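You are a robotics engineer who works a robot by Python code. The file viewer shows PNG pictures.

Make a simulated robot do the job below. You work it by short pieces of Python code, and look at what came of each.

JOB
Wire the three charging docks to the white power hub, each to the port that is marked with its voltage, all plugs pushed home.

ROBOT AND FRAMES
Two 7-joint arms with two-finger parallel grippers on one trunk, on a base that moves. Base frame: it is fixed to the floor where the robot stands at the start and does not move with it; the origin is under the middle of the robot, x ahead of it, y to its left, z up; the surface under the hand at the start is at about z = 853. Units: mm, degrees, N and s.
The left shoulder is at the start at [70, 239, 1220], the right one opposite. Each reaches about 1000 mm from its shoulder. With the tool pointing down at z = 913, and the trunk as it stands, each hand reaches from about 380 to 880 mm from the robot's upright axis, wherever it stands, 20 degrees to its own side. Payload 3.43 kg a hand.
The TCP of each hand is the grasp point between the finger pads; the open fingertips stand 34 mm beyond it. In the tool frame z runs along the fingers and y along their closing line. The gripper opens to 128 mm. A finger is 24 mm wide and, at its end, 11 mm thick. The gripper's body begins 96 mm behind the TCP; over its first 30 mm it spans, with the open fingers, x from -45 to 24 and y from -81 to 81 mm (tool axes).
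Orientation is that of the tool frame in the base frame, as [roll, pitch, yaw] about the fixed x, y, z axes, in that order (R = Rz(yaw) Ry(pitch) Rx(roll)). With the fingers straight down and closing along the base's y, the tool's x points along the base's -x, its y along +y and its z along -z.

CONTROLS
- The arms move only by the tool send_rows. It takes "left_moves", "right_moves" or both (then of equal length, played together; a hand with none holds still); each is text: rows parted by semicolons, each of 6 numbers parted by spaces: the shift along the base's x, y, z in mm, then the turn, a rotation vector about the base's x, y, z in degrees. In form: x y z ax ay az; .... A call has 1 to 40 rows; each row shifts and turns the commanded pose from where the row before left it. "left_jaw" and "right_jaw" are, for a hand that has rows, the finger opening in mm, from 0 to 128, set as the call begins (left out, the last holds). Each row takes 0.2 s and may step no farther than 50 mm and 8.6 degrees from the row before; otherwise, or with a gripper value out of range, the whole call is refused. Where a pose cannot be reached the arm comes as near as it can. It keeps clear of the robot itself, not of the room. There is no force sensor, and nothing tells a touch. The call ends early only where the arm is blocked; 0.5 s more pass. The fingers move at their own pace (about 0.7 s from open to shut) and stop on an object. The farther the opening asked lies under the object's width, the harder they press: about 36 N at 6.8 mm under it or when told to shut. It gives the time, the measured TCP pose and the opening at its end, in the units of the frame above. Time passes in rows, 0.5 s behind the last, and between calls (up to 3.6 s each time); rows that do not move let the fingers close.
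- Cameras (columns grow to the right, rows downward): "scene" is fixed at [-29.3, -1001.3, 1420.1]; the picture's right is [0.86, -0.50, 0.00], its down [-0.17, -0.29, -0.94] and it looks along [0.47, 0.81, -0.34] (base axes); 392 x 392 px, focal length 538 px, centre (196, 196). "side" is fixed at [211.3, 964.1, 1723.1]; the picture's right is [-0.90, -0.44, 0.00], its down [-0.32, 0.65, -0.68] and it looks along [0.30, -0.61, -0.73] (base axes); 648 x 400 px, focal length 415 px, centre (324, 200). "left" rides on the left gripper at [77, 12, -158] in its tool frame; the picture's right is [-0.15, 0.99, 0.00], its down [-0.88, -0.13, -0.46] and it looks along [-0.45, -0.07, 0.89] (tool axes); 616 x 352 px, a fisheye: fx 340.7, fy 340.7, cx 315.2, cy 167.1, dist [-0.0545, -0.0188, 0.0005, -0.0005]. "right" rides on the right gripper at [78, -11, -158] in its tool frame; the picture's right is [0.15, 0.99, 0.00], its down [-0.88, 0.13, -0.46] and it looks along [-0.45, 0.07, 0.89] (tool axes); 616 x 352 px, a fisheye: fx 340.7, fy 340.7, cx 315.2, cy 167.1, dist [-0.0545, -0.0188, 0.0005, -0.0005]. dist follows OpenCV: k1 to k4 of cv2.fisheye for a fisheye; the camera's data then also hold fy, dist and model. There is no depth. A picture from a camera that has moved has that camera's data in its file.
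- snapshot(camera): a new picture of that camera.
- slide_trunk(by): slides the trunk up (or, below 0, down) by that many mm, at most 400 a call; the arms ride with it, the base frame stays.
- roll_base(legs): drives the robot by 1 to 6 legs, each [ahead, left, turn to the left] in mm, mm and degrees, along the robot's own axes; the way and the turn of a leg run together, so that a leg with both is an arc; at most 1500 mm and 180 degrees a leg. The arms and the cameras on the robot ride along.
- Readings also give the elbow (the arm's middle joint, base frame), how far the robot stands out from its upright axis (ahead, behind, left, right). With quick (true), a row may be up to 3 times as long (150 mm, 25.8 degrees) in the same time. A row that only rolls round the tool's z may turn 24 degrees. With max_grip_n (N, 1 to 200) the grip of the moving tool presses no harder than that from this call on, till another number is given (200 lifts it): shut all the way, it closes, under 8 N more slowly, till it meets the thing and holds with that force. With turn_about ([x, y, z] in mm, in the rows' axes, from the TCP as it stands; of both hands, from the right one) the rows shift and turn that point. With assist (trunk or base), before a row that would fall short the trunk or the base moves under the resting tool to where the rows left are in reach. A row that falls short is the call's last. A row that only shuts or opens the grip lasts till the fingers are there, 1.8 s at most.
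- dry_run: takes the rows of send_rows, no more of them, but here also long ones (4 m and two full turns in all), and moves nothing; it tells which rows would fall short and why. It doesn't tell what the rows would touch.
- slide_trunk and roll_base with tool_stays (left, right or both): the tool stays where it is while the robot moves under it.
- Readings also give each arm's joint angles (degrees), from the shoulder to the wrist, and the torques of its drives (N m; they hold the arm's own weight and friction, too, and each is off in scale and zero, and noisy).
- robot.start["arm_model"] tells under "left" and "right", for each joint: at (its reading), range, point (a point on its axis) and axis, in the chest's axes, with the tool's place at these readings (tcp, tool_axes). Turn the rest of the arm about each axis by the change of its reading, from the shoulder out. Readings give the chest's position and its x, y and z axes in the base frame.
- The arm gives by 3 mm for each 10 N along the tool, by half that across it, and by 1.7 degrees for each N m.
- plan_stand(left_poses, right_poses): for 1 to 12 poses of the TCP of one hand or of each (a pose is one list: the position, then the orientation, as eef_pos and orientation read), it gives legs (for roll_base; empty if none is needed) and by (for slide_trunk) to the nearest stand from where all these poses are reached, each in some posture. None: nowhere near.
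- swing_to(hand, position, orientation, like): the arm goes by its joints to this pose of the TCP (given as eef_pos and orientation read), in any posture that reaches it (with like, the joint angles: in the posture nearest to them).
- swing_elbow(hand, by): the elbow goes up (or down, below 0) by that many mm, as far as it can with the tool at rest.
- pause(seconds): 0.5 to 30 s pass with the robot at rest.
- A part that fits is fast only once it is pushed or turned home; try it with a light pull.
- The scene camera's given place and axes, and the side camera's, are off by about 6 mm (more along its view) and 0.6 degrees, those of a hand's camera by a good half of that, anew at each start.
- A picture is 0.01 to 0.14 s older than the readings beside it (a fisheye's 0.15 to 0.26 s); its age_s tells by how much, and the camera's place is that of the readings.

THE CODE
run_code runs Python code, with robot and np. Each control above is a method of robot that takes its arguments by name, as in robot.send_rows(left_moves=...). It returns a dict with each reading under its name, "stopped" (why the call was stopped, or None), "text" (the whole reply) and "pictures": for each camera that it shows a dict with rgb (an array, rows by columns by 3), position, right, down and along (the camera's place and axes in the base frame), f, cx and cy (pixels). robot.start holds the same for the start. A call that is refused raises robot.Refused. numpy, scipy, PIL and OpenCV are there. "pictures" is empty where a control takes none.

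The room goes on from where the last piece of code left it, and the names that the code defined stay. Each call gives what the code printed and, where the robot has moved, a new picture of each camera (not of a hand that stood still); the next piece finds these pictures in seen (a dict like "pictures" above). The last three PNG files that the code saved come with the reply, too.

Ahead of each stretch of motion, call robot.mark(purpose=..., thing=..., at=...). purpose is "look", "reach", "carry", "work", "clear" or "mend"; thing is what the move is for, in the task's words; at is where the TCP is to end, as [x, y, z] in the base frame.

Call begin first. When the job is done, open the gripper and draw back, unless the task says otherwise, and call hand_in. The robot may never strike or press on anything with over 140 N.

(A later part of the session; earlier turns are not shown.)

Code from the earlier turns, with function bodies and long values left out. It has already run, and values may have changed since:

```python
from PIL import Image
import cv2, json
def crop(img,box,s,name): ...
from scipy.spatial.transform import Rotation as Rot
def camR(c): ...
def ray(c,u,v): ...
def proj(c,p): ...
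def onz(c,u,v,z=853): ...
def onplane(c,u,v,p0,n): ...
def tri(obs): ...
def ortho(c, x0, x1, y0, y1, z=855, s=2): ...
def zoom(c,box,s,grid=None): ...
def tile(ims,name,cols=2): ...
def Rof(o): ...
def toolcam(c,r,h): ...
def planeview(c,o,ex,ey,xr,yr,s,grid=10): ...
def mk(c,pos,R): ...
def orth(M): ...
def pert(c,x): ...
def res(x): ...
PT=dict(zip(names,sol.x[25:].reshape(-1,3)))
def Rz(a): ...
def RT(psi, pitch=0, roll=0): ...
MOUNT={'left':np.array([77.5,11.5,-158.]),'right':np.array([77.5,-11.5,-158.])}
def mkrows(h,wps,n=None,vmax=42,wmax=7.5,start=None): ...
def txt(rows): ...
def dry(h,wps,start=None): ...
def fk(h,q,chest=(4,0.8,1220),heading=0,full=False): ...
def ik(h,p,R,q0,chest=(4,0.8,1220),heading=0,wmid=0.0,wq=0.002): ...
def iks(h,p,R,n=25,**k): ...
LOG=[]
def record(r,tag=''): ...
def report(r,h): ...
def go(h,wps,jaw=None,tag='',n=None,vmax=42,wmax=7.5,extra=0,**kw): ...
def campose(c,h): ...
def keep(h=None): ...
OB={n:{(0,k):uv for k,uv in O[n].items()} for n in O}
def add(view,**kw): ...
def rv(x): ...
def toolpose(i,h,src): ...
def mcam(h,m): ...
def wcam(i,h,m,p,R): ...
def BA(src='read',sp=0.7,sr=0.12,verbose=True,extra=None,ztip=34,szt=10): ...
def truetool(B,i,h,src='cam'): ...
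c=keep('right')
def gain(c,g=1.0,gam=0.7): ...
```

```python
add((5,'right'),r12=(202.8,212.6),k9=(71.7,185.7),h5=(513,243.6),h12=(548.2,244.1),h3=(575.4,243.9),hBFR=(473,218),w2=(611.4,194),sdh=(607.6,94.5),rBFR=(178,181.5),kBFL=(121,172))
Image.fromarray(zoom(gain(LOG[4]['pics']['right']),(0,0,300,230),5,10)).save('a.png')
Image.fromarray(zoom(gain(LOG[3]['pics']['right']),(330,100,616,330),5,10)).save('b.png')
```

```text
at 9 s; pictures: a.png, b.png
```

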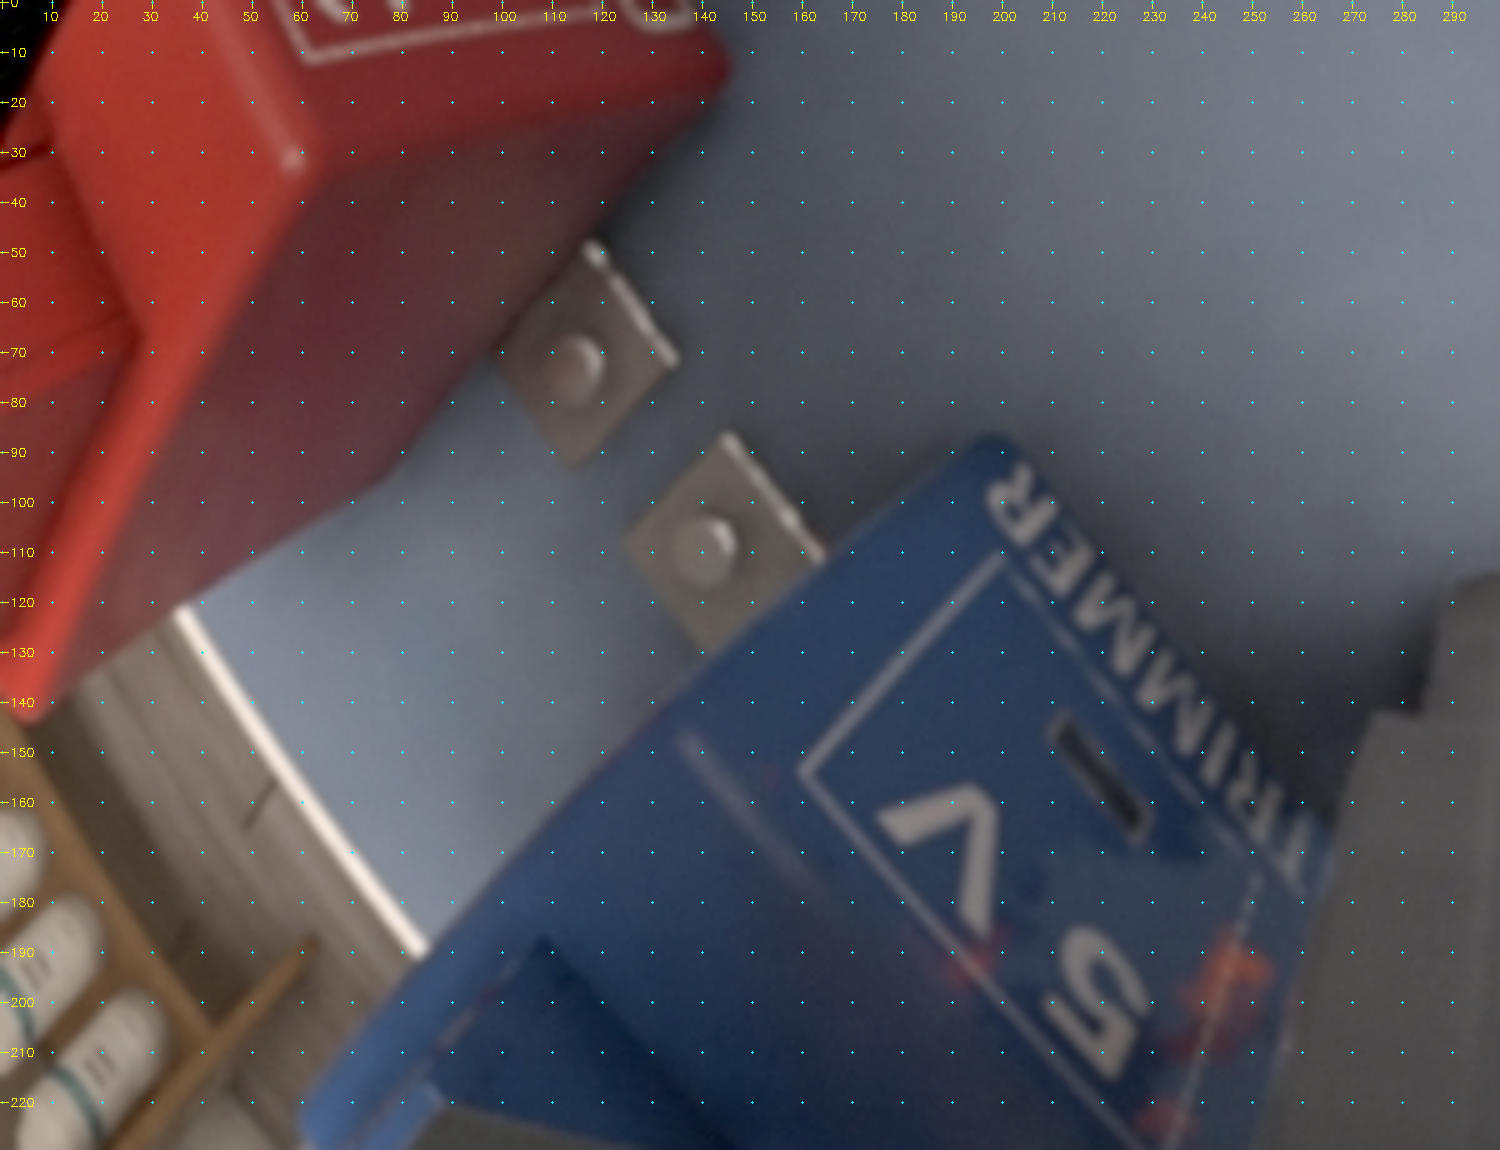

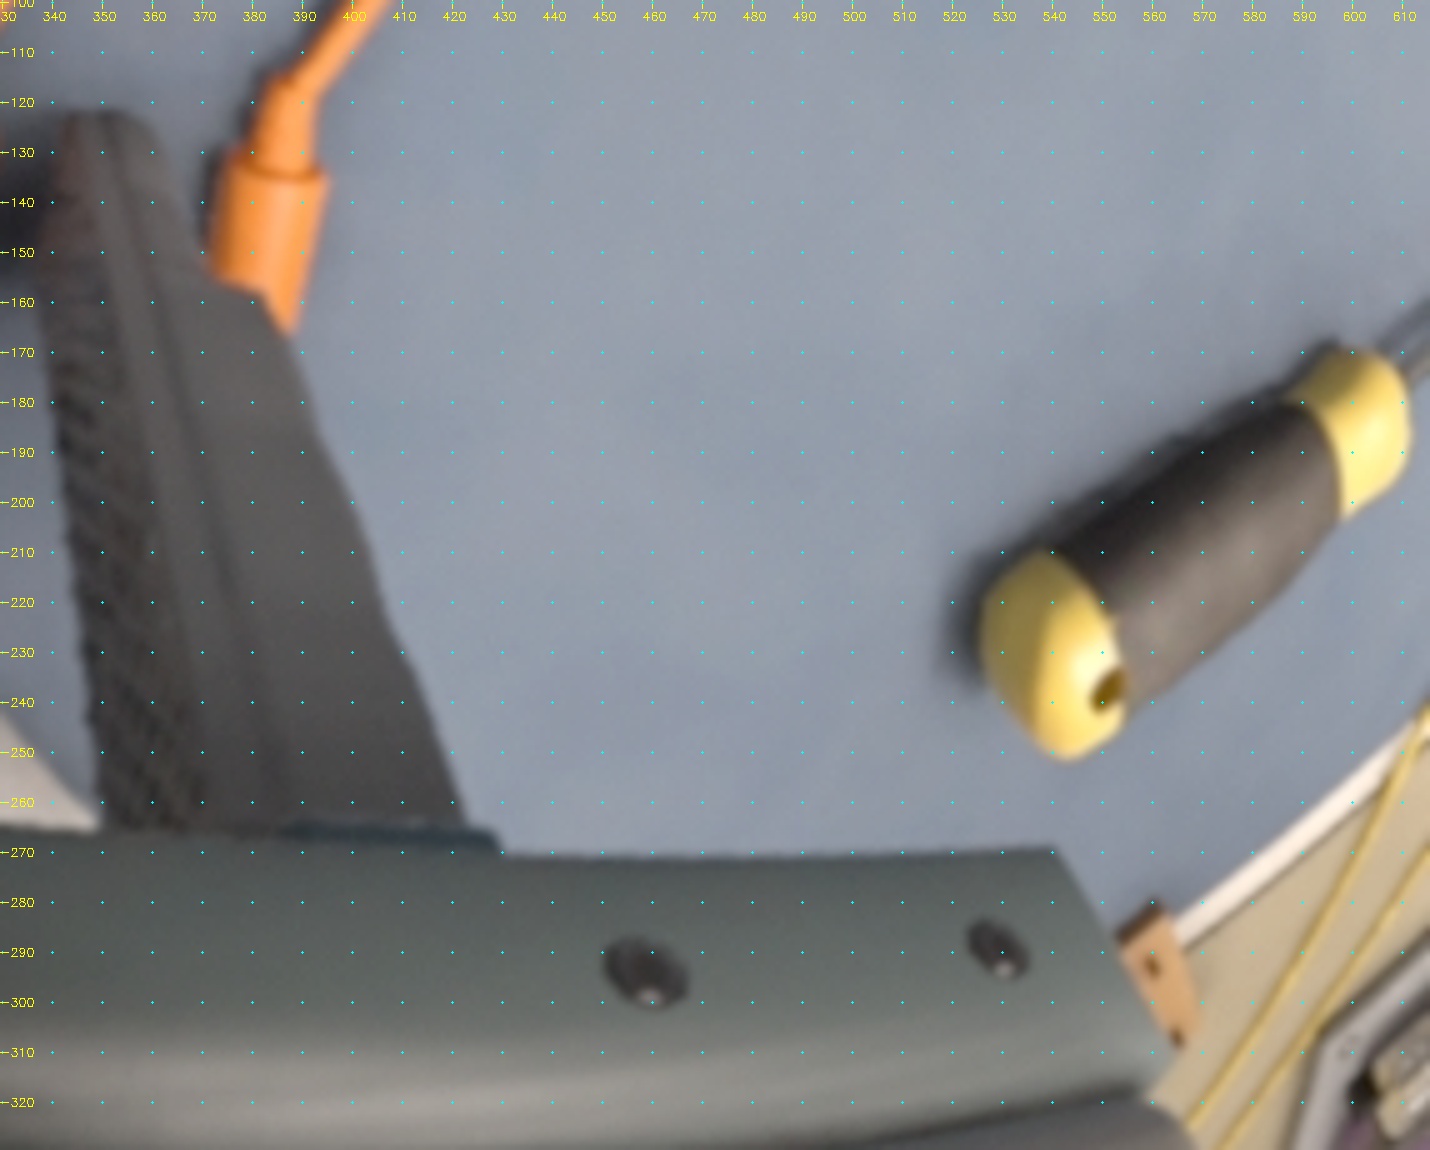

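```python
add((4,'right'),b5=(219.2,154.6),s1=(114.3,73.3),s2=(140.4,109.6),rLTL=(61.7,11.5),bLTR=(160.3,153.7),bBFR=(199,86),rBFL=(146,13),sdh=(550,238))
add((2,'right'),bLTR=(182.7,130.3))
add((3,'right'),sdh=(551,237.5),p1=(560,292.7),p2=(565,307.2),O2=(315,147))
B=BA('cam'); 
for n in('r12','b5','k9','h5','h12','h3','h9','O2','O1','rBFL','rBFR','bBFL','bBFR','hBFR','hBFL'): print(n,B['pt'][n])
YAW=4.3
def basis(a=YAW): 
    a=np.radians(a); return np.array([np.cos(a),np.sin(a),0]),np.array([np.sin(a),-np.cos(a),0])  # into wall, to the right
nx,er=basis()
ims=[]
for n,vs in (('r12',[(0,'right'),(1,'right'),(5,'right'),(0,'scene')]),('b5',[(0,'right'),(1,'right'),(2,'right'),(4,'right')])):
    for v in vs: ims.append(planeview(gain(B['cs'][v]),B['pt'][n],er,[0,0,-1],(-38,38),(-48,45),5))
tile(ims,'a.png',4)
```

```text
cam cost 55.05395130954547 n 398 table,halfw,ztip,dgap [854.96  11.1   30.71   0.43] +- [1.88 0.17 1.98 0.26]
 mount left [-3.7   0.53  0.75 -0.01  0.14 -0.45] +- [0.75 0.79 1.88 0.18 0.18 0.16]
 mount right [-2.97 -0.39  4.03  0.06 -0.42 -0.13] +- [0.69 0.51 1.83 0.13 0.14 0.13]
  (0, 'left') [ 0.3   0.44  0.28 -0.    0.02  0.08]
  (0, 'right') [-0.22 -0.14 -0.05 -0.01  0.04 -0.02]
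  (1, 'right') [ 0.91  0.85 -0.55  0.02 -0.05 -0.  ]
  (2, 'right') [ 0.13 -0.26  2.06 -0.05 -0.04 -0.03]
  (3, 'right') [-0.39 -0.32 -0.3  -0.03  0.01 -0.01]
  (4, 'right') [-0.53 -0.79 -0.48  0.12  0.07 -0.01]
  (5, 'right') [-0.06  0.36 -0.13 -0.03 -0.    0.11]
  big WA {(0, 'scene'): [0.0, -0.2], (0, 'left'): [-0.5, -0.0], (0, 'side'): [-0.3, 1.2]}
r12 [ 737.05 -136.41  893.93]
b5 [726.68 -11.94 894.75]
k9 [ 746.28 -260.44  894.35]
h5 [717.49 117.95 893.23]
h12 [713.87 168.3  892.74]
h3 [710.29 218.01 892.6 ]
h9 [707.05 267.63 891.62]
O2 [691.34  20.39 861.34]
O1 [659.15  44.14 860.82]
rBFL [ 736.36 -103.01  855.18]
rBFR [ 741.75 -169.8   855.41]
bBFL [726.3   22.03 854.79]
bBFR [732.39 -44.85 854.91]
hBFR [720.89  89.87 855.09]
hBFL [705.54 295.58 855.12]
at 9 s; pictures: a.png
```

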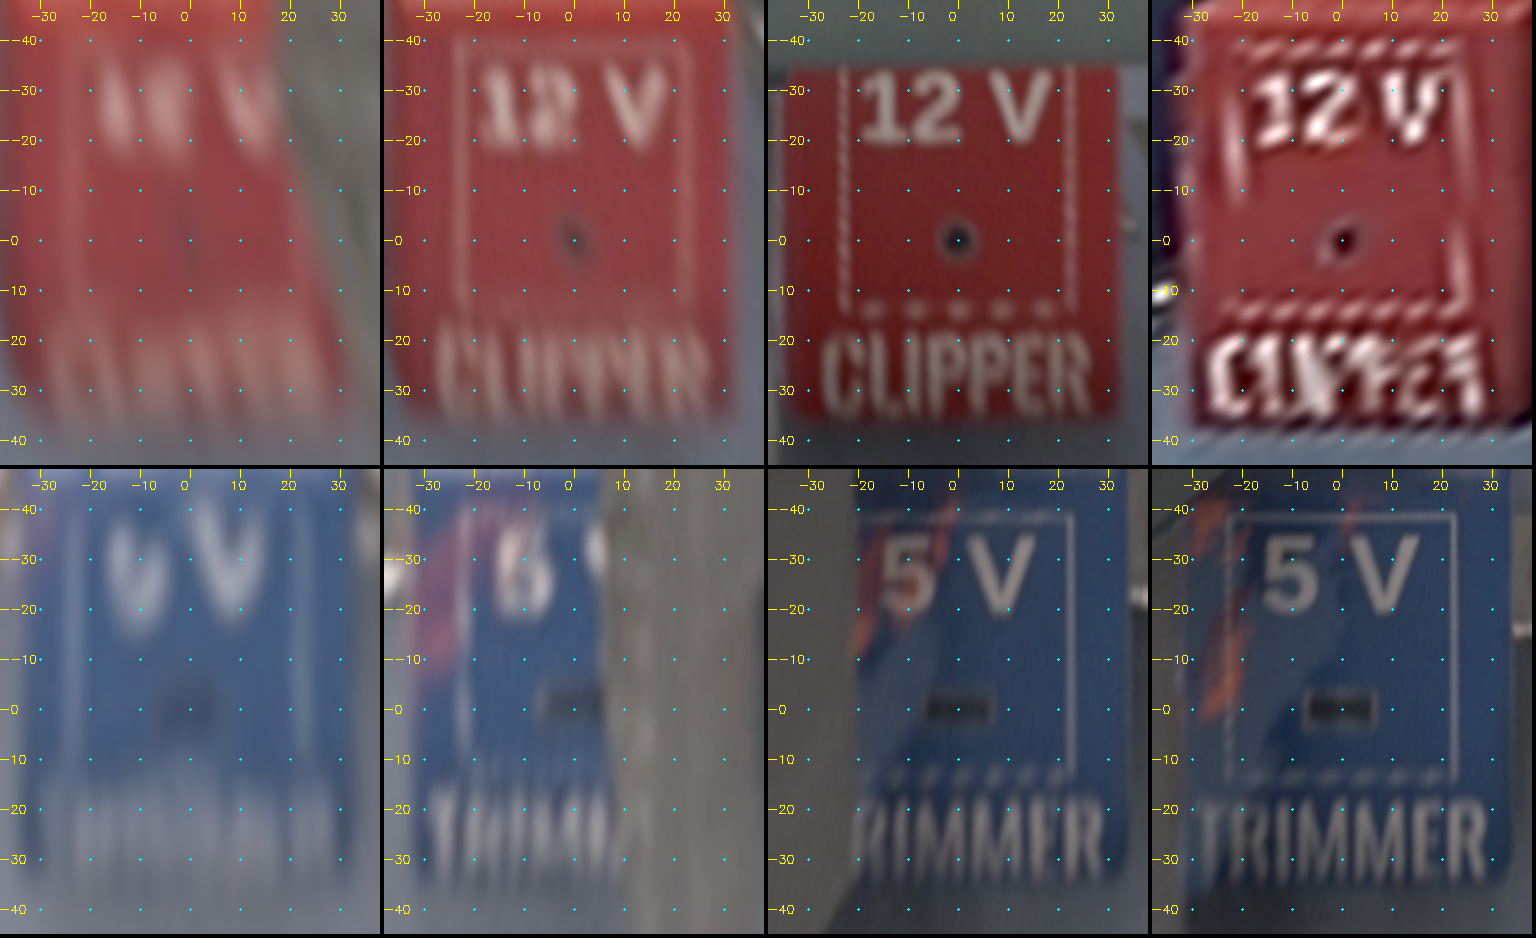

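```python
def sample(c,X,e1,e2,hw,hh,st,ch=None):
    xs=np.arange(-hw,hw+1e-6,st); ys=np.arange(-hh,hh+1e-6,st); A,Bm=np.meshgrid(xs,ys)
    uv=proj(c,X+A[...,None]*e1+Bm[...,None]*e2).astype(np.float32)
    g=(c['rgb'].astype(np.float32)/255)**2.2
    g=g@np.array(ch if ch is not None else [.2,.5,.3],np.float32)
    return cv2.remap(g,uv[...,0],uv[...,1],cv2.INTER_CUBIC,borderMode=cv2.BORDER_REPLICATE),uv
def gripmask(i,h):
    e=LOG[i]; t=mcam(h,B['m'][h]); g=e['r'][h+'_finger_gap']/2; m=np.zeros((352,616),np.uint8)
    for s in(1,-1):
        for z0,z1,th in((32,-14,11.5),(-12,-96,17)):
            pts=np.array([[x,s*(g+y),z] for x in(-12,12) for y in(0,th) for z in np.linspace(z0,z1,6)])
            cv2.fillConvexPoly(m,cv2.convexHull(proj(t,pts).astype(np.int32)),1)
    poly=np.array([(0,352),(25,320),(55,265),(86,217),(200,243),(310,258),(430,267),(544,266),(570,320),(616,352)])
    if h=='left': poly=np.c_[630-poly[:,0],poly[:,1]]
    cv2.fillPoly(m,[poly.astype(np.int32)],1)
    m[:2]=1;m[:,:3]=1;m[:,-3:]=1
    return m
def blurmm(c,X,e1,e2):
    u=proj(c,X); J=np.array([proj(c,X+e1)-u,proj(c,X+e2)-u]).T; Ji=np.linalg.inv(J); return Ji@Ji.T*1.15**2
def gblur(im,C,st):
    w,V=np.linalg.eigh(C); w=np.maximum(w,0.02); C=V@np.diag(w)@V.T/st**2; k=int(3*np.sqrt(np.diag(C).max()))+1
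    x=np.arange(-k,k+1); X,Y=np.meshgrid(x,x); Ci=np.linalg.inv(C); K=np.exp(-.5*(Ci[0,0]*X*X+2*Ci[0,1]*X*Y+Ci[1,1]*Y*Y))
    return cv2.filter2D(im,-1,(K/K.sum()).astype(np.float32),borderType=cv2.BORDER_REPLICATE)
def match(cr,c,X,e1,e2,hw,hh,sr=3,mask=None,st=.25):
    T,_=sample(cr,X,e1,e2,hw+3,hh+3,st); I,uv=sample(c,X,e1,e2,hw+sr,hh+sr,st)
    n=int(sr/st); core=uv[n:-n,n:-n]
    if core[...,0].min()<1 or core[...,1].min()<1 or core[...,0].max()>c['rgb'].shape[1]-2 or core[...,1].max()>c['rgb'].shape[0]-2: return None
    if mask is not None and mask[core[...,1].round().astype(int),core[...,0].round().astype(int)].mean()>0.0: return None
    D=blurmm(c,X,e1,e2)-blurmm(cr,X,e1,e2); T=gblur(T,D,st); I=gblur(I,-D,st); k=int(3/st); T=T[k:-k,k:-k]
    M=cv2.matchTemplate(I,T,cv2.TM_CCOEFF_NORMED); iy,ix=np.unravel_index(M.argmax(),M.shape)
    if not(0<iy<M.shape[0]-1 and 0<ix<M.shape[1]-1): return None
    sub=lambda a,b,c_:(a-c_)/(2*(a-2*b+c_))
    dx=(ix+sub(*M[iy,ix-1:ix+2])-n)*st; dy=(iy+sub(*M[iy-1:iy+2,ix])-n)*st
    return proj(c,X+dx*e1+dy*e2),float(M[iy,ix]),(dx,dy)
LM={}  # name: ref view, ref pixel, e1, e2, hw, hh
DN=np.array([0,0,-1.])
def newlm(n,ref,X,hw,hh,e1=None,e2=None):
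    LM[n]=(ref,proj(B['cs'][ref],X),er if e1 is None else np.array(e1,float),DN if e2 is None else np.array(e2,float),hw,hh); PT[n]=np.array(X); B['pt'][n]=np.array(X)
    OB.setdefault(n,{})[ref]=tuple(LM[n][1])
def track(views,names=None,thr=.88,sr=3,show=True):
    masks={v:gripmask(*v) if v[1] in MOUNT else None for v in views}
    for n in names or LM:
        ref,uv,e1,e2,hw,hh=LM[n]; cr=B['cs'][ref]; X=onplane(cr,*uv,B['pt'].get(n,PT[n]),np.cross(e1,e2)); out=[]
        for v in views:
            if v==ref: continue
            c=B['cs'][v]; d=X-c['position']; d/=np.linalg.norm(d)
            if d@np.cross(e1,e2)<0.25 or d@c['along']<.3: continue
            m=match(cr,c,X,e1,e2,hw,hh,sr=sr,mask=masks[v])
            if m and m[1]>thr: OB[n][v]=tuple(m[0]); out.append((v[0],v[1][0],round(m[1],2),np.round(m[2],1).tolist()))
        if show and out: print(n,out)
pr,pb,pk=B['pt']['r12'],B['pt']['b5'],B['pt']['k9']; v5=(5,'right'); v4=(4,'right')
F=lambda p,a,b:p+a*er+b*DN
newlm('r12',v5,onplane(B['cs'][v5],202.8,212.6,pr,nx),6,6)
newlm('r_12',v5,F(pr,-9,-23),11,9); newlm('r_V',v5,F(pr,12,-23),8,9); newlm('r_CL',v5,F(pr,-19,24),10,9); newlm('r_ER',v5,F(pr,18,24),10,9);newlm('r_IP',v5,F(pr,0,24),9,9)
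newlm('b5',v4,onplane(B['cs'][v4],219.2,154.6,pb,nx),10,7)
newlm('b_5',v4,F(pb,-10,-26),7,10); newlm('b_V',v4,F(pb,9,-26),8,10); newlm('b_ER',v4,F(pb,21,25),9,10); newlm('b_MM',v4,F(pb,2,25),9,10); newlm('bLTR',v4,onplane(B['cs'][v4],160.3,153.7,pb,nx),5,5)
newlm('k9',v5,onplane(B['cs'][v5],71.7,185.7,pk,nx),6,6)
newlm('k_9',v5,F(pk,-10,-26),8,11); newlm('k_V',v5,F(pk,9,-26),8,11); newlm('k_MA',v5,F(pk,-19,25),11,10); newlm('k_ER',v5,F(pk,19,25),11,10)
for n,uv in(('h5',(513,243.6)),('h12',(548.2,244.1)),('h3',(575.4,243.9))): newlm(n,v5,onplane(B['cs'][v5],*uv,B['pt'][n],nx),9 if n=='h5' else 7,7)
ex,ey=np.array([0,-1.,0]),np.array([-1.,0,0])
for n in('s1','s2'): newlm(n,v4,onz(B['cs'][v4],*OB[n][v4],B['pt'][n][2]),7,7,ex,ey)
HV=[(i,'right') for i in range(6)]+[(0,'left'),(0,'scene')]
track(HV); B=BA('cam')
for n in('r12','b5','k9','h5','h12','h3','h9','O2','O1'): print(n,B['pt'][n])
print(np.abs(LOG[5]['pics']['scene']['rgb'][227:238,209:219].astype(int)-LOG[0]['pics']['scene']['rgb'][227:238,209:219]).sum(2))
```

```text
r12 [(0, 'r', 0.95, [-0.4, -2.4]), (1, 'r', 0.95, [0.3, -0.5])]
r_12 [(0, 'r', 0.95, [-0.4, -0.1]), (1, 'r', 0.98, [0.0, -0.2])]
r_V [(1, 'r', 0.99, [-0.1, -0.3])]
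r_CL [(1, 'r', 0.92, [-0.1, 0.2])]
r_ER [(1, 'r', 0.94, [0.1, 0.6])]
r_IP [(1, 'r', 0.92, [0.1, 0.8])]
b_5 [(2, 'r', 0.97, [0.2, 0.1])]
b_V [(0, 'r', 0.92, [-0.6, -0.8]), (2, 'r', 0.99, [0.2, 0.1]), (3, 'r', 0.99, [0.1, 1.1])]
b_ER [(2, 'r', 0.97, [0.2, -0.1]), (3, 'r', 0.99, [0.2, 0.9])]
b_MM [(2, 'r', 0.98, [0.2, 0.0]), (3, 'r', 0.98, [0.2, 0.9])]
bLTR [(0, 'r', 0.9, [0.6, 0.5]), (2, 'r', 0.97, [0.1, 0.2]), (3, 'r', 0.99, [0.1, 1.3])]
k9 [(1, 'r', 0.95, [-0.3, -0.2])]
k_9 [(1, 'r', 0.98, [0.3, 0.2])]
k_V [(1, 'r', 0.97, [0.1, -0.4])]
k_MA [(1, 'r', 0.94, [-0.3, -0.3])]
h5 [(0, 'r', 0.97, [-0.5, -0.1]), (0, 'l', 0.98, [-0.6, -0.1]), (0, 's', 0.88, [0.2, 0.7])]
h12 [(0, 'l', 0.98, [-0.2, -0.2])]
h3 [(0, 'l', 0.97, [0.2, -0.8])]
s1 [(0, 'r', 0.89, [2.6, 0.5]), (1, 'r', 0.96, [1.6, -0.2]), (2, 'r', 0.98, [-0.0, 0.3]), (3, 'r', 0.95, [0.8, 0.6])]
s2 [(2, 'r', 0.95, [-0.0, -0.2]), (3, 'r', 0.99, [0.4, 0.5])]
cam cost 59.98805419911514 n 464 table,halfw,ztip,dgap [854.98  11.1   30.72   0.43] +- [1.88 0.17 1.98 0.25]
 mount left [-3.72  0.55  0.77 -0.    0.14 -0.44] +- [0.75 0.78 1.88 0.18 0.18 0.16]
 mount right [-3.04 -0.42  4.    0.05 -0.4  -0.13] +- [0.68 0.5  1.83 0.13 0.14 0.13]
  (0, 'left') [ 0.29  0.44  0.27 -0.    0.02  0.08]
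  (0, 'right') [-0.23 -0.18 -0.03 -0.01  0.02 -0.02]
  (1, 'right') [ 0.92  0.85 -0.64  0.03 -0.04 -0.01]
  (2, 'right') [ 0.02 -0.25  2.07 -0.06 -0.05 -0.06]
  (3, 'right') [-0.16 -0.24 -0.16 -0.03  0.04  0.06]
  (4, 'right') [-0.61 -0.92 -0.59  0.13  0.06 -0.03]
  (5, 'right') [-0.11  0.38 -0.14 -0.04 -0.    0.1 ]
  big WA {(0, 'scene'): [0.0, -0.2], (0, 'left'): [-0.5, -0.0], (0, 'side'): [-0.3, 1.2]}
  big s1 {(0, 'right'): [1.1, 0.6], (1, 'right'): [0.5, 0.4], (2, 'right'): [-0.6, -0.3], (4, 'right'): [-0.1, -0.5], (3, 'right'): [0.3, 0.1]}
r12 [ 737.16 -136.53  893.82]
b5 [726.6  -12.03 894.67]
k9 [ 746.15 -260.49  894.34]
h5 [717.65 118.19 892.81]
h12 [713.91 168.39 892.68]
h3 [710.3  218.11 892.52]
h9 [706.91 267.62 891.72]
O2 [691.38  20.44 861.35]
O1 [659.05  44.13 860.86]
[[ 30  22  25  28  31  32  36  35  42  47]
 [ 26  23  28  25  30  30  23  36  39  40]
 [ 21  18  24  26  19 107  92  26  33  33]
 [ 21  21  26  22  20  16  12  15 102  29]
 [ 18  18  17  24  24  18  18  16  15  38]
 [ 20  24  16  29  32  19  14  10  38  43]
 [ 17  17  22  25  41   5   3  10  20  43]
 [ 18   9  40  12  33  26  32  27  31  42]
 [ 17  16  15  57  88   2  22 111   6  35]
 [ 19   9  37  55 104  54  58   8  29  38]
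 [ 13  14  27  94  87 247  52  30   5  38]]
at 9 s; pictures: none, as the robot has not moved
```

```python
def prof(c,X,e1,e2,a0,a1,b0,b1,ch,gam=1.0,st=.1):
    xs=np.arange(a0,a1,.25); ys=np.arange(b0,b1,st); A,Bm=np.meshgrid(xs,ys)
    uv=proj(c,X+A[...,None]*e1+Bm[...,None]*e2).astype(np.float32)
    g=((c['rgb'].astype(np.float32)/255)**gam)@np.array(ch,np.float32)
    return ys,cv2.remap(g,uv[...,0],uv[...,1],cv2.INTER_CUBIC).mean(1)
import io
def plot(curves,name,W=1200,H=700):
    im=np.full((H,W,3),255,np.uint8); x0=min(c[0].min() for c in curves); x1=max(c[0].max() for c in curves)
    cols=[(255,0,0),(0,150,0),(0,0,255),(200,120,0),(150,0,150),(0,150,150),(0,0,0),(128,128,128)]
    for x in range(int(np.ceil(x0)),int(x1)+1):
        X=int((x-x0)/(x1-x0)*(W-1)); cv2.line(im,(X,0),(X,H),(225,225,225),1); cv2.putText(im,str(x),(X-8,12),0,.4,(0,0,0),1)
    cv2.line(im,(0,H//2),(W,H//2),(200,200,200),1)
    for k,(x,y,l) in enumerate(curves):
        y=(y-y.min())/(y.max()-y.min()); pts=np.c_[(x-x0)/(x1-x0)*(W-1),(1-y)*(H-60)+30].astype(np.int32)
        cv2.polylines(im,[pts],False,cols[k%8],1,cv2.LINE_AA); cv2.putText(im,l,(10,60+16*k),0,.5,cols[k%8],1)
    Image.fromarray(im).save(name)
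cur=[]
for n,v,ch in(('r12',v5,[1,-1,0]),('r12',(1,'right'),[1,-1,0]),('r12',(0,'scene'),[1,-.5,-.5]),('h12',v5,[1,0,0]),('h12',(0,'left'),[1,0,0]),('h12',(0,'scene'),[1,0,0]),('h5',v5,[1,0,0])):
    a=(-25,25) if n=='r12' else ((-15,15) if n=='h5' else (-60,-30))
    if n=='h12': a=(30,70)
    x,y=prof(B['cs'][v],B['pt'][n],er,DN,a[0],a[1],28,48,ch); cur.append((x,y,n+str(v)))
plot(cur,'a.png')
ims=[planeview(B['cs'][v],B['pt']['h12'],er,DN,(-135,90),(-50,48),5) for v in(v5,(0,'left'),(0,'scene'))]
tile(ims,'b.png',1)
```

```text
at 9 s; pictures: a.png, b.png
```

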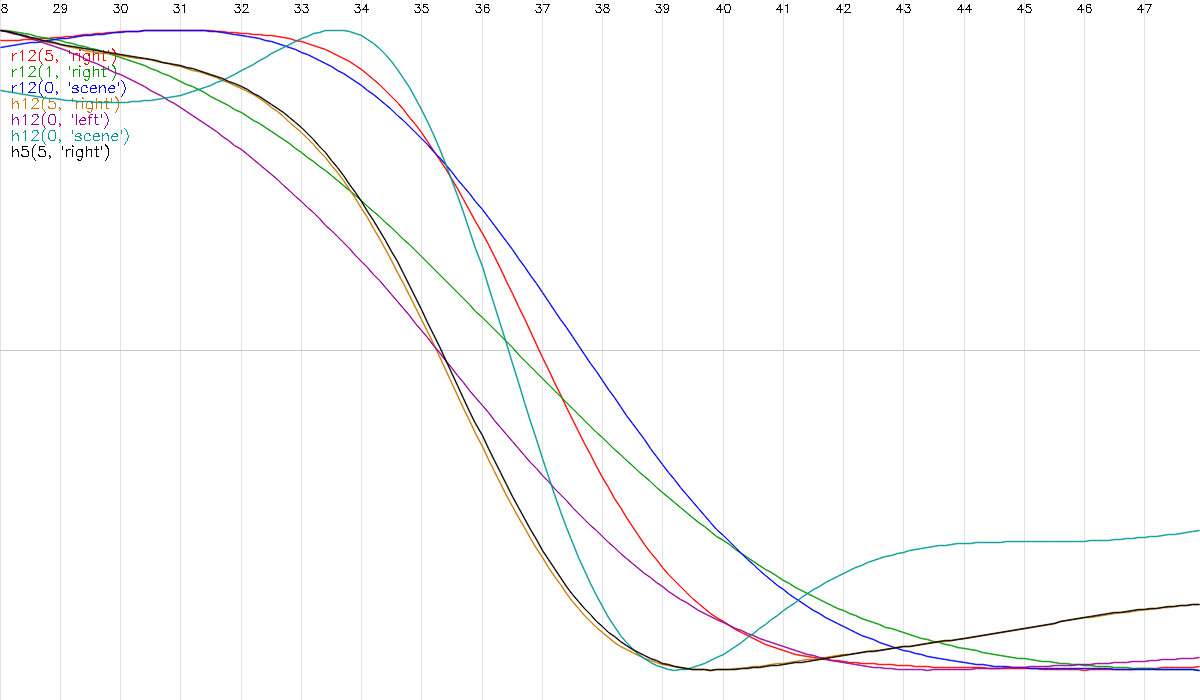

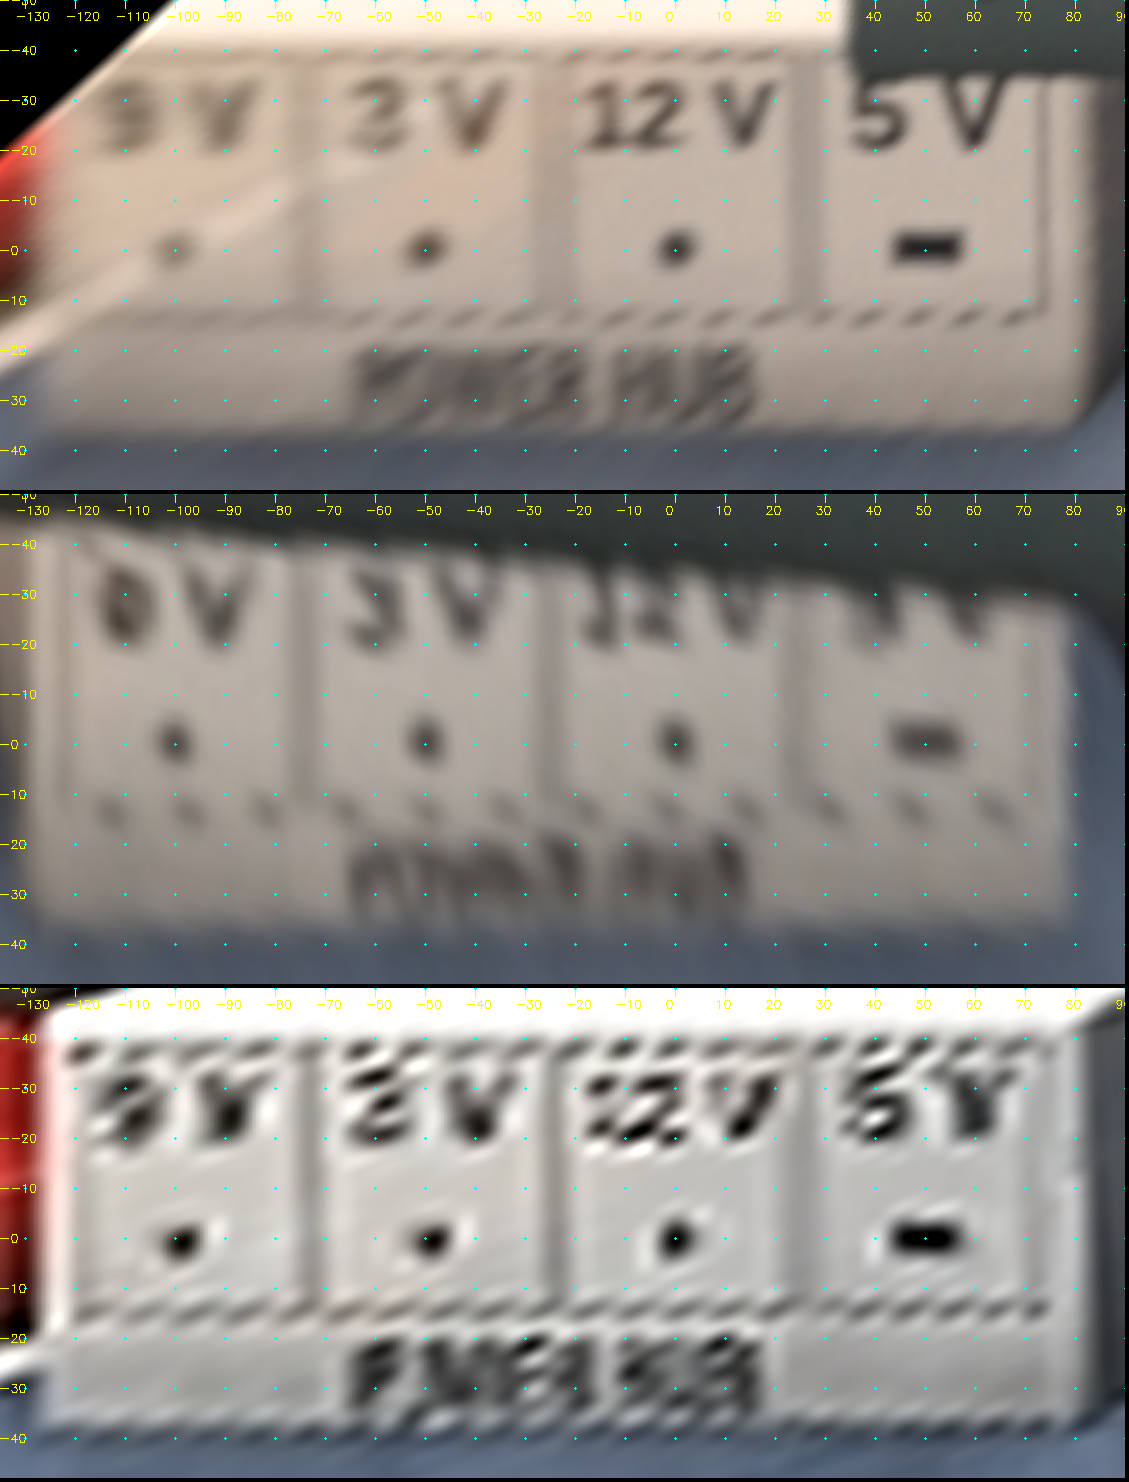

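```python
ONT=set()
FACE={'r':'r12','b':'b5','k':'k9','h':'h12'}
def faceof(n):
    if n in('r12','b5','k9','h5','h12','h3','h9','rLTL','bLTR') or n[1:2]=='_': return n[0]
def cons(pt,x):
    r=[]
    for n,p in pt.items():
        f=faceof(n)
        if f and n!=FACE[f]: r.append((p-pt[FACE[f]])@nx/(0.15+0.003*abs((p-pt[FACE[f]])@er)))
    for n in('r12','b5','k9'): r.append((pt[n][2]-x[24]-HD)/0.15)
    for n in('h5','h3','h9'): r.append((pt[n][2]-pt['h12'][2])/0.15)
    for n in('O1','O2'): r.append((pt[n][2]-x[24]-6)/0.8)
    r.append((pt['tFR'][2]-x[24])/1.)
    return np.array(r)
HD=39.4
for n in ('s1',): OB[n].pop((0,'right'),None); OB[n].pop((1,'right'),None)
B=BA('cam',sp=1.0,sr=.12,extra=cons)
for n in('r12','b5','k9','h5','h12','h3','h9','O2','O1'): print(n,B['pt'][n])
for i in range(6):
    p,R=truetool(B,i,'right'); print(i,'true-cmd',p-LOG[i]['cmd']['right'][0],'true-read',p-LOG[i]['r']['right_eef_pos'],np.degrees(Rot.from_matrix(R@LOG[i]['cmd']['right'][1].T).as_rotvec()))
x,y=prof(B['cs'][v4],B['pt']['b5'],er,DN,-5,25,28,48,[-1,0,1]); x2,y2=prof(B['cs'][(0,'scene')],B['pt']['b5'],er,DN,-25,25,28,48,[0,-1,1])
plot([(x,y,'b v4'),(x2,y2,'b scene')],'a.png',H=400)
tile([zoom(gain(LOG[i]['pics']['right']),(298,100,340,190),10,5) for i in(3,4,5)],'b.png',3)
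```

```text
cam cost 52.199279101528624 n 478 table,halfw,ztip,dgap [854.89  11.09  30.32   0.4 ] +- [1.84 0.17 1.98 0.26]
 mount left [-3.86  0.62  0.52  0.01  0.16 -0.41] +- [0.79 0.81 1.86 0.19 0.19 0.16]
 mount right [-3.08 -0.36  3.66  0.07 -0.4  -0.11] +- [0.7  0.53 1.8  0.14 0.15 0.13]
  (0, 'left') [ 0.5   0.64  0.38 -0.    0.03  0.07]
  (0, 'right') [-0.35 -0.16 -0.09 -0.01  0.02 -0.04]
  (1, 'right') [ 0.96  0.88 -0.8   0.02 -0.02 -0.02]
  (2, 'right') [-0.01 -0.28  2.01 -0.04 -0.04 -0.06]
  (3, 'right') [-0.13 -0.27 -0.28 -0.03  0.03  0.07]
  (4, 'right') [-0.66 -0.99 -0.64  0.13  0.04 -0.01]
  (5, 'right') [-0.21  0.35 -0.24 -0.04 -0.    0.09]
  big WA {(0, 'scene'): [0.0, -0.2], (0, 'left'): [-0.5, -0.0], (0, 'side'): [-0.3, 1.2]}
r12 [ 736.93 -136.57  894.29]
b5 [726.88 -11.91 894.3 ]
k9 [ 746.2  -260.75  894.3 ]
h5 [717.73 118.16 892.89]
h12 [713.96 168.32 892.88]
h3 [710.25 217.92 892.88]
h9 [706.49 267.51 892.87]
O2 [691.51  20.55 861.14]
O1 [659.08  44.08 860.95]
0 true-cmd [-0.35 -0.16 -0.09] true-read [ 2.55 -1.16 -0.19] [-0.01  0.02 -0.04]
1 true-cmd [ 0.4  -2.25 -1.66] true-read [ 1.6  -0.35 -1.96] [-0.11 -0.15 -0.23]
2 true-cmd [-0.33 -1.91  1.77] true-read [ 1.27 -0.41  1.67] [-0.11  0.03 -0.08]
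3 true-cmd [-0.87 -2.77  0.59] true-read [ 1.77 -0.78  0.89] [-0.02  0.1  -0.13]
4 true-cmd [-1.74 -2.21  0.23] true-read [ 1.39 -1.81  0.43] [-0.    0.14 -0.08]
5 true-cmd [-1.8  -0.92 -0.97] true-read [2.7  0.48 0.03] [-0.05  0.02  0.23]
at 9 s; pictures: a.png, b.png
```

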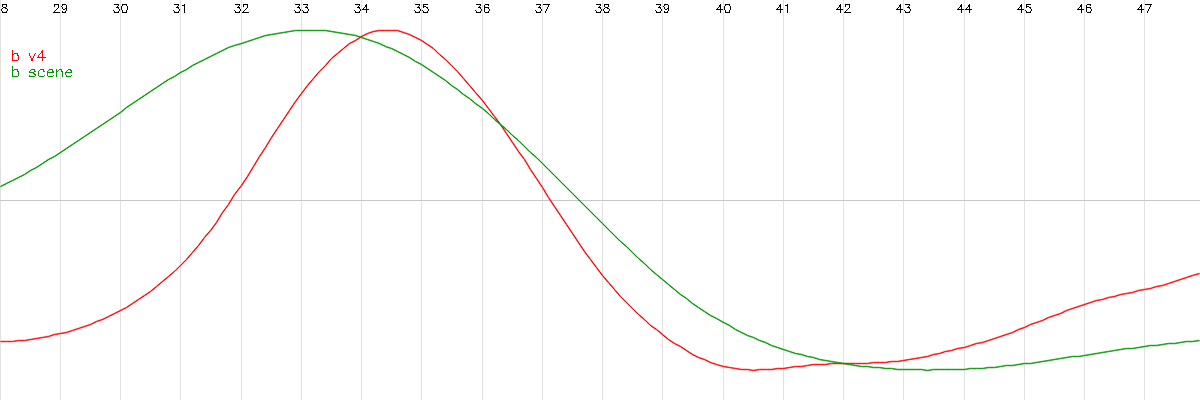

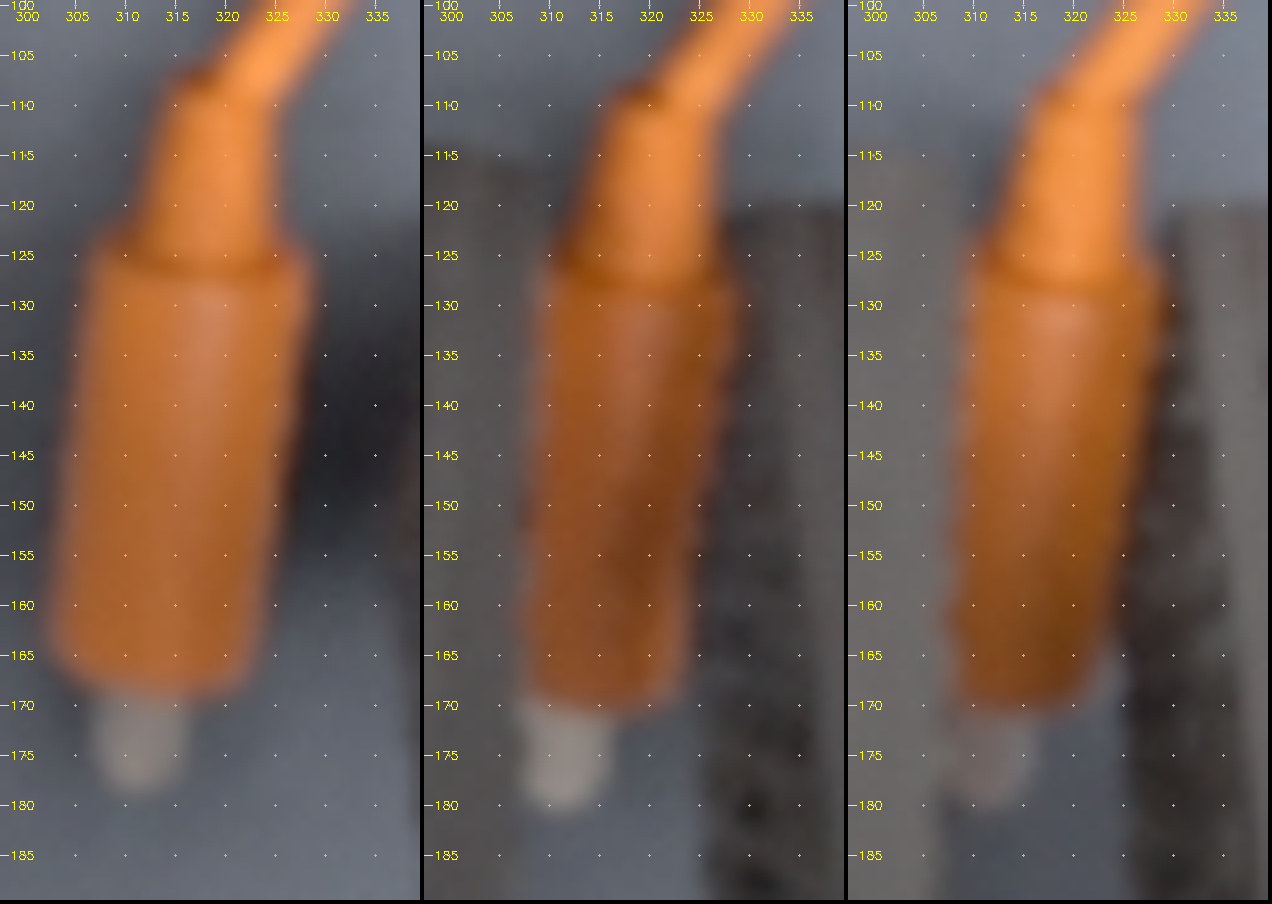

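```python
def shift(a,b,box,ch=(1,0,-1),sr=4,up=8):
    x0,y0,x1,y1=box; f=lambda im:cv2.resize(im.astype(np.float32)@np.array(ch,np.float32),None,fx=up,fy=up,interpolation=cv2.INTER_CUBIC)
    T=f(a[y0:y1,x0:x1]); I=f(b[y0-sr:y1+sr,x0-sr:x1+sr]); M=cv2.matchTemplate(I,T,cv2.TM_CCOEFF_NORMED); iy,ix=np.unravel_index(M.argmax(),M.shape)
    return ix/up-sr,iy/up-sr,round(float(M.max()),3)
I=lambda i,h='right':LOG[i]['pics'][h]['rgb']
print('O1',shift(I(3),I(4),(372,108,402,150)),'pred',proj(B['cs'][v4],B['pt']['O1'])-proj(B['cs'][(3,'right')],B['pt']['O1']))
print('O2 rear',shift(I(3),I(4),(310,100,332,130)),'front',shift(I(3),I(4),(309,160,322,178)),'pred',proj(B['cs'][v4],B['pt']['O2'])-proj(B['cs'][(3,'right')],B['pt']['O2']))
print('4->5 rear',shift(I(4),I(5),(310,104,330,132)),'front',shift(I(4),I(5),(309,160,322,178)))
def tooltip(h,uv,zt,rad=2.2):
    # uv: farthest point of the tip's outline; zt: tool z of the plug axis
    t=mcam(h,B['m'][h]); q=onz(t,*uv,zt-rad); q[2]=zt; return q
p,R=truetool(B,4,'right'); zt=p[2]-(B['zt']+6); print('axis tool z',zt)
t=mcam('right',B['m']['right'])
print('tip',tooltip('right',(311.1,180.7),zt),'front rim',onz(t,314.3,171,zt-5.7),'rear rim',onz(t,319.6,128.2,zt-6),'relief',onz(t,320.8,112,zt),'tipmid',onz(t,311.7,175,zt))
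```

```text
O1 (np.float64(0.125), np.float64(1.25), 0.998) pred [-1.47  0.59]
O2 rear (np.float64(1.375), np.float64(1.75), 0.99) front (np.float64(0.875), np.float64(1.875), 0.994) pred [-1.83  0.56]
4->5 rear (np.float64(-0.25), np.float64(-1.25), 0.986) front (np.float64(-0.5), np.float64(-0.25), 0.984)
axis tool z 27.243029890223852
tip [-27.66   0.56  27.24] front rim [-18.91   1.24  21.54] rear rim [ 8.14  0.18 21.24] relief [15.63 -0.23 27.24] tipmid [-24.9    0.51  27.24]
at 9 s; pictures: none, as the robot has not moved
```

```python
v3=(3,'right')
s=shift(I(3),I(4),(528,205,558,252),ch=(.5,.5,-1)); print(s); OB['sdh'][v4]=(551+s[0],237.5+s[1])
newlm('O1r',v3,onz(B['cs'][v3],385.3,131,B['zt']+9),7,7,ex,ey)
track([(1,'right'),(2,'right'),v3,v4],['O1r'])
OB['O1r'][v4]=(OB['O1r'][v3][0]+.125,OB['O1r'][v3][1]+1.25)
s=shift(I(3),I(4),(553,279,569,300),ch=(1,.5,0)); print(s)
B=BA('cam',sp=1.0,sr=.12,extra=cons)
for i in range(6):
    p,R=truetool(B,i,'right'); print(i,'true-cmd',p-LOG[i]['cmd']['right'][0],'true-read',p-LOG[i]['r']['right_eef_pos'],np.degrees(Rot.from_matrix(R@LOG[i]['cmd']['right'][1].T).as_rotvec()))
p,R=truetool(B,4,'right'); zt=p[2]-(B['zt']+6); print('axis tool z',zt)
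t=mcam('right',B['m']['right'])
TIP=tooltip('right',(310.8,180.5),zt); print('tip',TIP,'front rim',onz(t,313.3,171,zt-5.7),'rear rim',onz(t,319.6,128.2,zt-6),'relief',onz(t,320.8,112,zt),'tipmid',onz(t,311.5,175,zt))
print(B['pt']['r12'])
```

```text
(np.float64(1.0), np.float64(1.5), 0.999)
O1r [(1, 'r', 0.94, [-0.6, -0.4]), (4, 'r', 0.99, [-0.8, 0.8])]
(np.float64(0.75), np.float64(1.375), 0.997)
cam cost 50.91723013051292 n 484 table,halfw,ztip,dgap [854.86  11.09  30.33   0.41] +- [1.84 0.17 1.97 0.26]
 mount left [-3.87  0.67  0.51  0.02  0.17 -0.41] +- [0.79 0.8  1.86 0.19 0.19 0.16]
 mount right [-3.16 -0.25  3.58  0.1  -0.37 -0.1 ] +- [0.7  0.53 1.79 0.14 0.15 0.13]
  (0, 'left') [ 0.52  0.56  0.38 -0.01  0.03  0.07]
  (0, 'right') [-0.29 -0.06 -0.04 -0.    0.02 -0.03]
  (1, 'right') [ 0.9   0.93 -0.72  0.03 -0.01 -0.01]
  (2, 'right') [-0.05 -0.31  1.98 -0.01 -0.02 -0.04]
  (3, 'right') [-0.32 -0.3  -0.06 -0.    0.03  0.06]
  (4, 'right') [-0.31 -0.96 -1.46  0.03 -0.02 -0.05]
  (5, 'right') [-0.34  0.35 -0.1  -0.03  0.01  0.09]
  big WA {(0, 'scene'): [0.1, -0.2], (0, 'left'): [-0.5, -0.0], (0, 'side'): [-0.3, 1.2]}
0 true-cmd [-0.29 -0.06 -0.04] true-read [ 2.61 -1.06 -0.14] [-0.    0.02 -0.03]
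1 true-cmd [ 0.34 -2.2  -1.58] true-read [ 1.54 -0.3  -1.88] [-0.1  -0.14 -0.22]
2 true-cmd [-0.37 -1.94  1.74] true-read [ 1.23 -0.44  1.64] [-0.08  0.05 -0.06]
3 true-cmd [-1.05 -2.8   0.81] true-read [ 1.59 -0.81  1.11] [ 0.01  0.1  -0.13]
4 true-cmd [-1.39 -2.17 -0.58] true-read [ 1.75 -1.78 -0.38] [-0.1   0.09 -0.12]
5 true-cmd [-1.93 -0.92 -0.84] true-read [2.57 0.48 0.16] [-0.04  0.03  0.23]
axis tool z 26.450800855376542
tip [-27.09   0.31  26.45] front rim [-18.57   0.61  20.75] rear rim [ 8.44  0.14 20.45] relief [15.89 -0.27 26.45] tipmid [-24.48   0.34  26.45]
[ 736.92 -136.62  894.26]
at 9 s; pictures: none, as the robot has not moved
```

```python
s=robot.snapshot(camera='right'); cn=s['pictures']['right']; print({k:v for k,v in s.items() if k!='pictures'})
print(cn['position'],cn['age_s'],LOG[5]['pics']['right']['position'],LOG[5]['pics']['right']['age_s'])
for box in((190,200,230,240),(55,170,100,215),(495,230,560,265),(440,120,480,170)): print(shift(I(5),cn['rgb'],box,ch=(.3,.5,.2)))
print(np.abs(I(5).astype(int)-cn['rgb']).mean())
```

```text
{'stopped': None, 'text': 'taken', 'taken': ''}
[ 584.1  -88.7 1087.3] 0.174 [ 584.1  -88.7 1087.3] 0.174
(np.float64(0.0), np.float64(0.0), 0.999)
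(np.float64(0.0), np.float64(0.0), 0.999)
(np.float64(0.0), np.float64(0.0), 0.999)
(np.float64(0.0), np.float64(0.0), 0.999)
2.523016282959465
at 9 s; pictures: none, as the robot has not moved
```

```python
TIP=tooltip('right',(310.9,180.3),26.6); print(TIP)
Rg=RT(4.2); OFF=np.array([-1.9,-1.4,-0.7])
tgt=B['pt']['r12']-Rg@TIP-4.5*nx-OFF; print(tgt)
robot.mark(purpose='carry',thing='orange plug to the 12 V dock',at=tgt.tolist())
r=go('right',[(tgt-18*nx+[0,4,1],Rg),(tgt,)],vmax=28,extra=1,tag='o2_pre')
def snapavg(h,n=6):
    ims=[robot.snapshot(camera=h)['pictures'][h] for _ in range(n)]
    c=dict(ims[0]); c['rgb']=np.mean([i['rgb'] for i in ims],0).round().astype(np.uint8); LOG[-1]['pics'][h]=c; return c
```

```text
[-27.03   0.36  26.6 ]
[ 707.4  -137.9   921.56]
right t 10.4 stopped None | cmd [ 707.4  -137.9   921.56] read-cmd [-2.5  -2.3  -0.26] rot [0.1  0.01 0.2 ] gap 10.9
   q [86.7, 24.5, -94.3, 77.2, -91.8, 83.6, -131.5] tau [28.94, 1.69, 8.78, -0.17, -0.19, -0.52, -0.15] chest [5.4, 1.5, 1223.9]
at 10 s; pictures: scene, right, side
```

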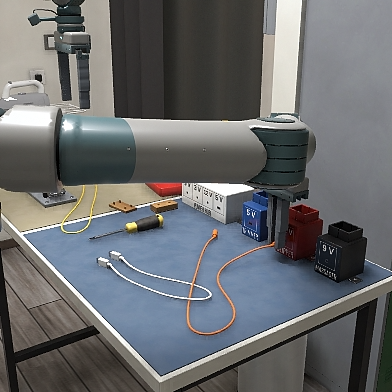

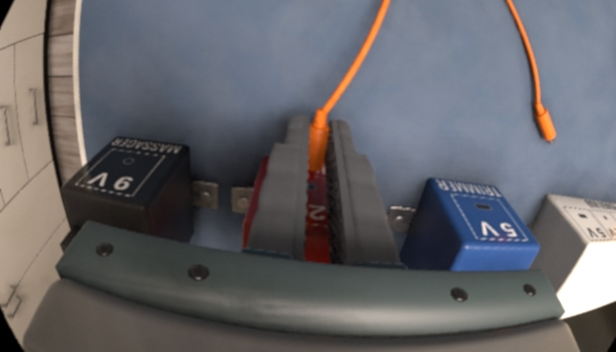

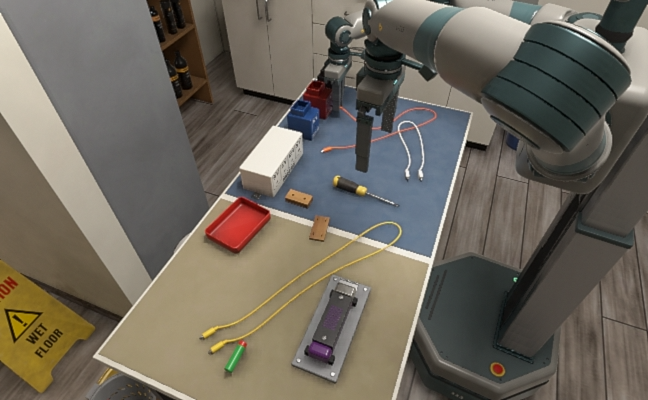

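```python
keep('right'); c=snapavg('right')
tile([zoom(gain(c),(285,150,345,230),12,5),zoom(seen['scene'],(255,215,305,265),16,5)],'a.png')
```

```text
6 cam-derived - cmd [-2.58 -1.37  0.64] rot [0.07 0.17 0.23]  read-cam [ 0.08 -0.93 -0.9 ]
at 10 s; pictures: a.png
```

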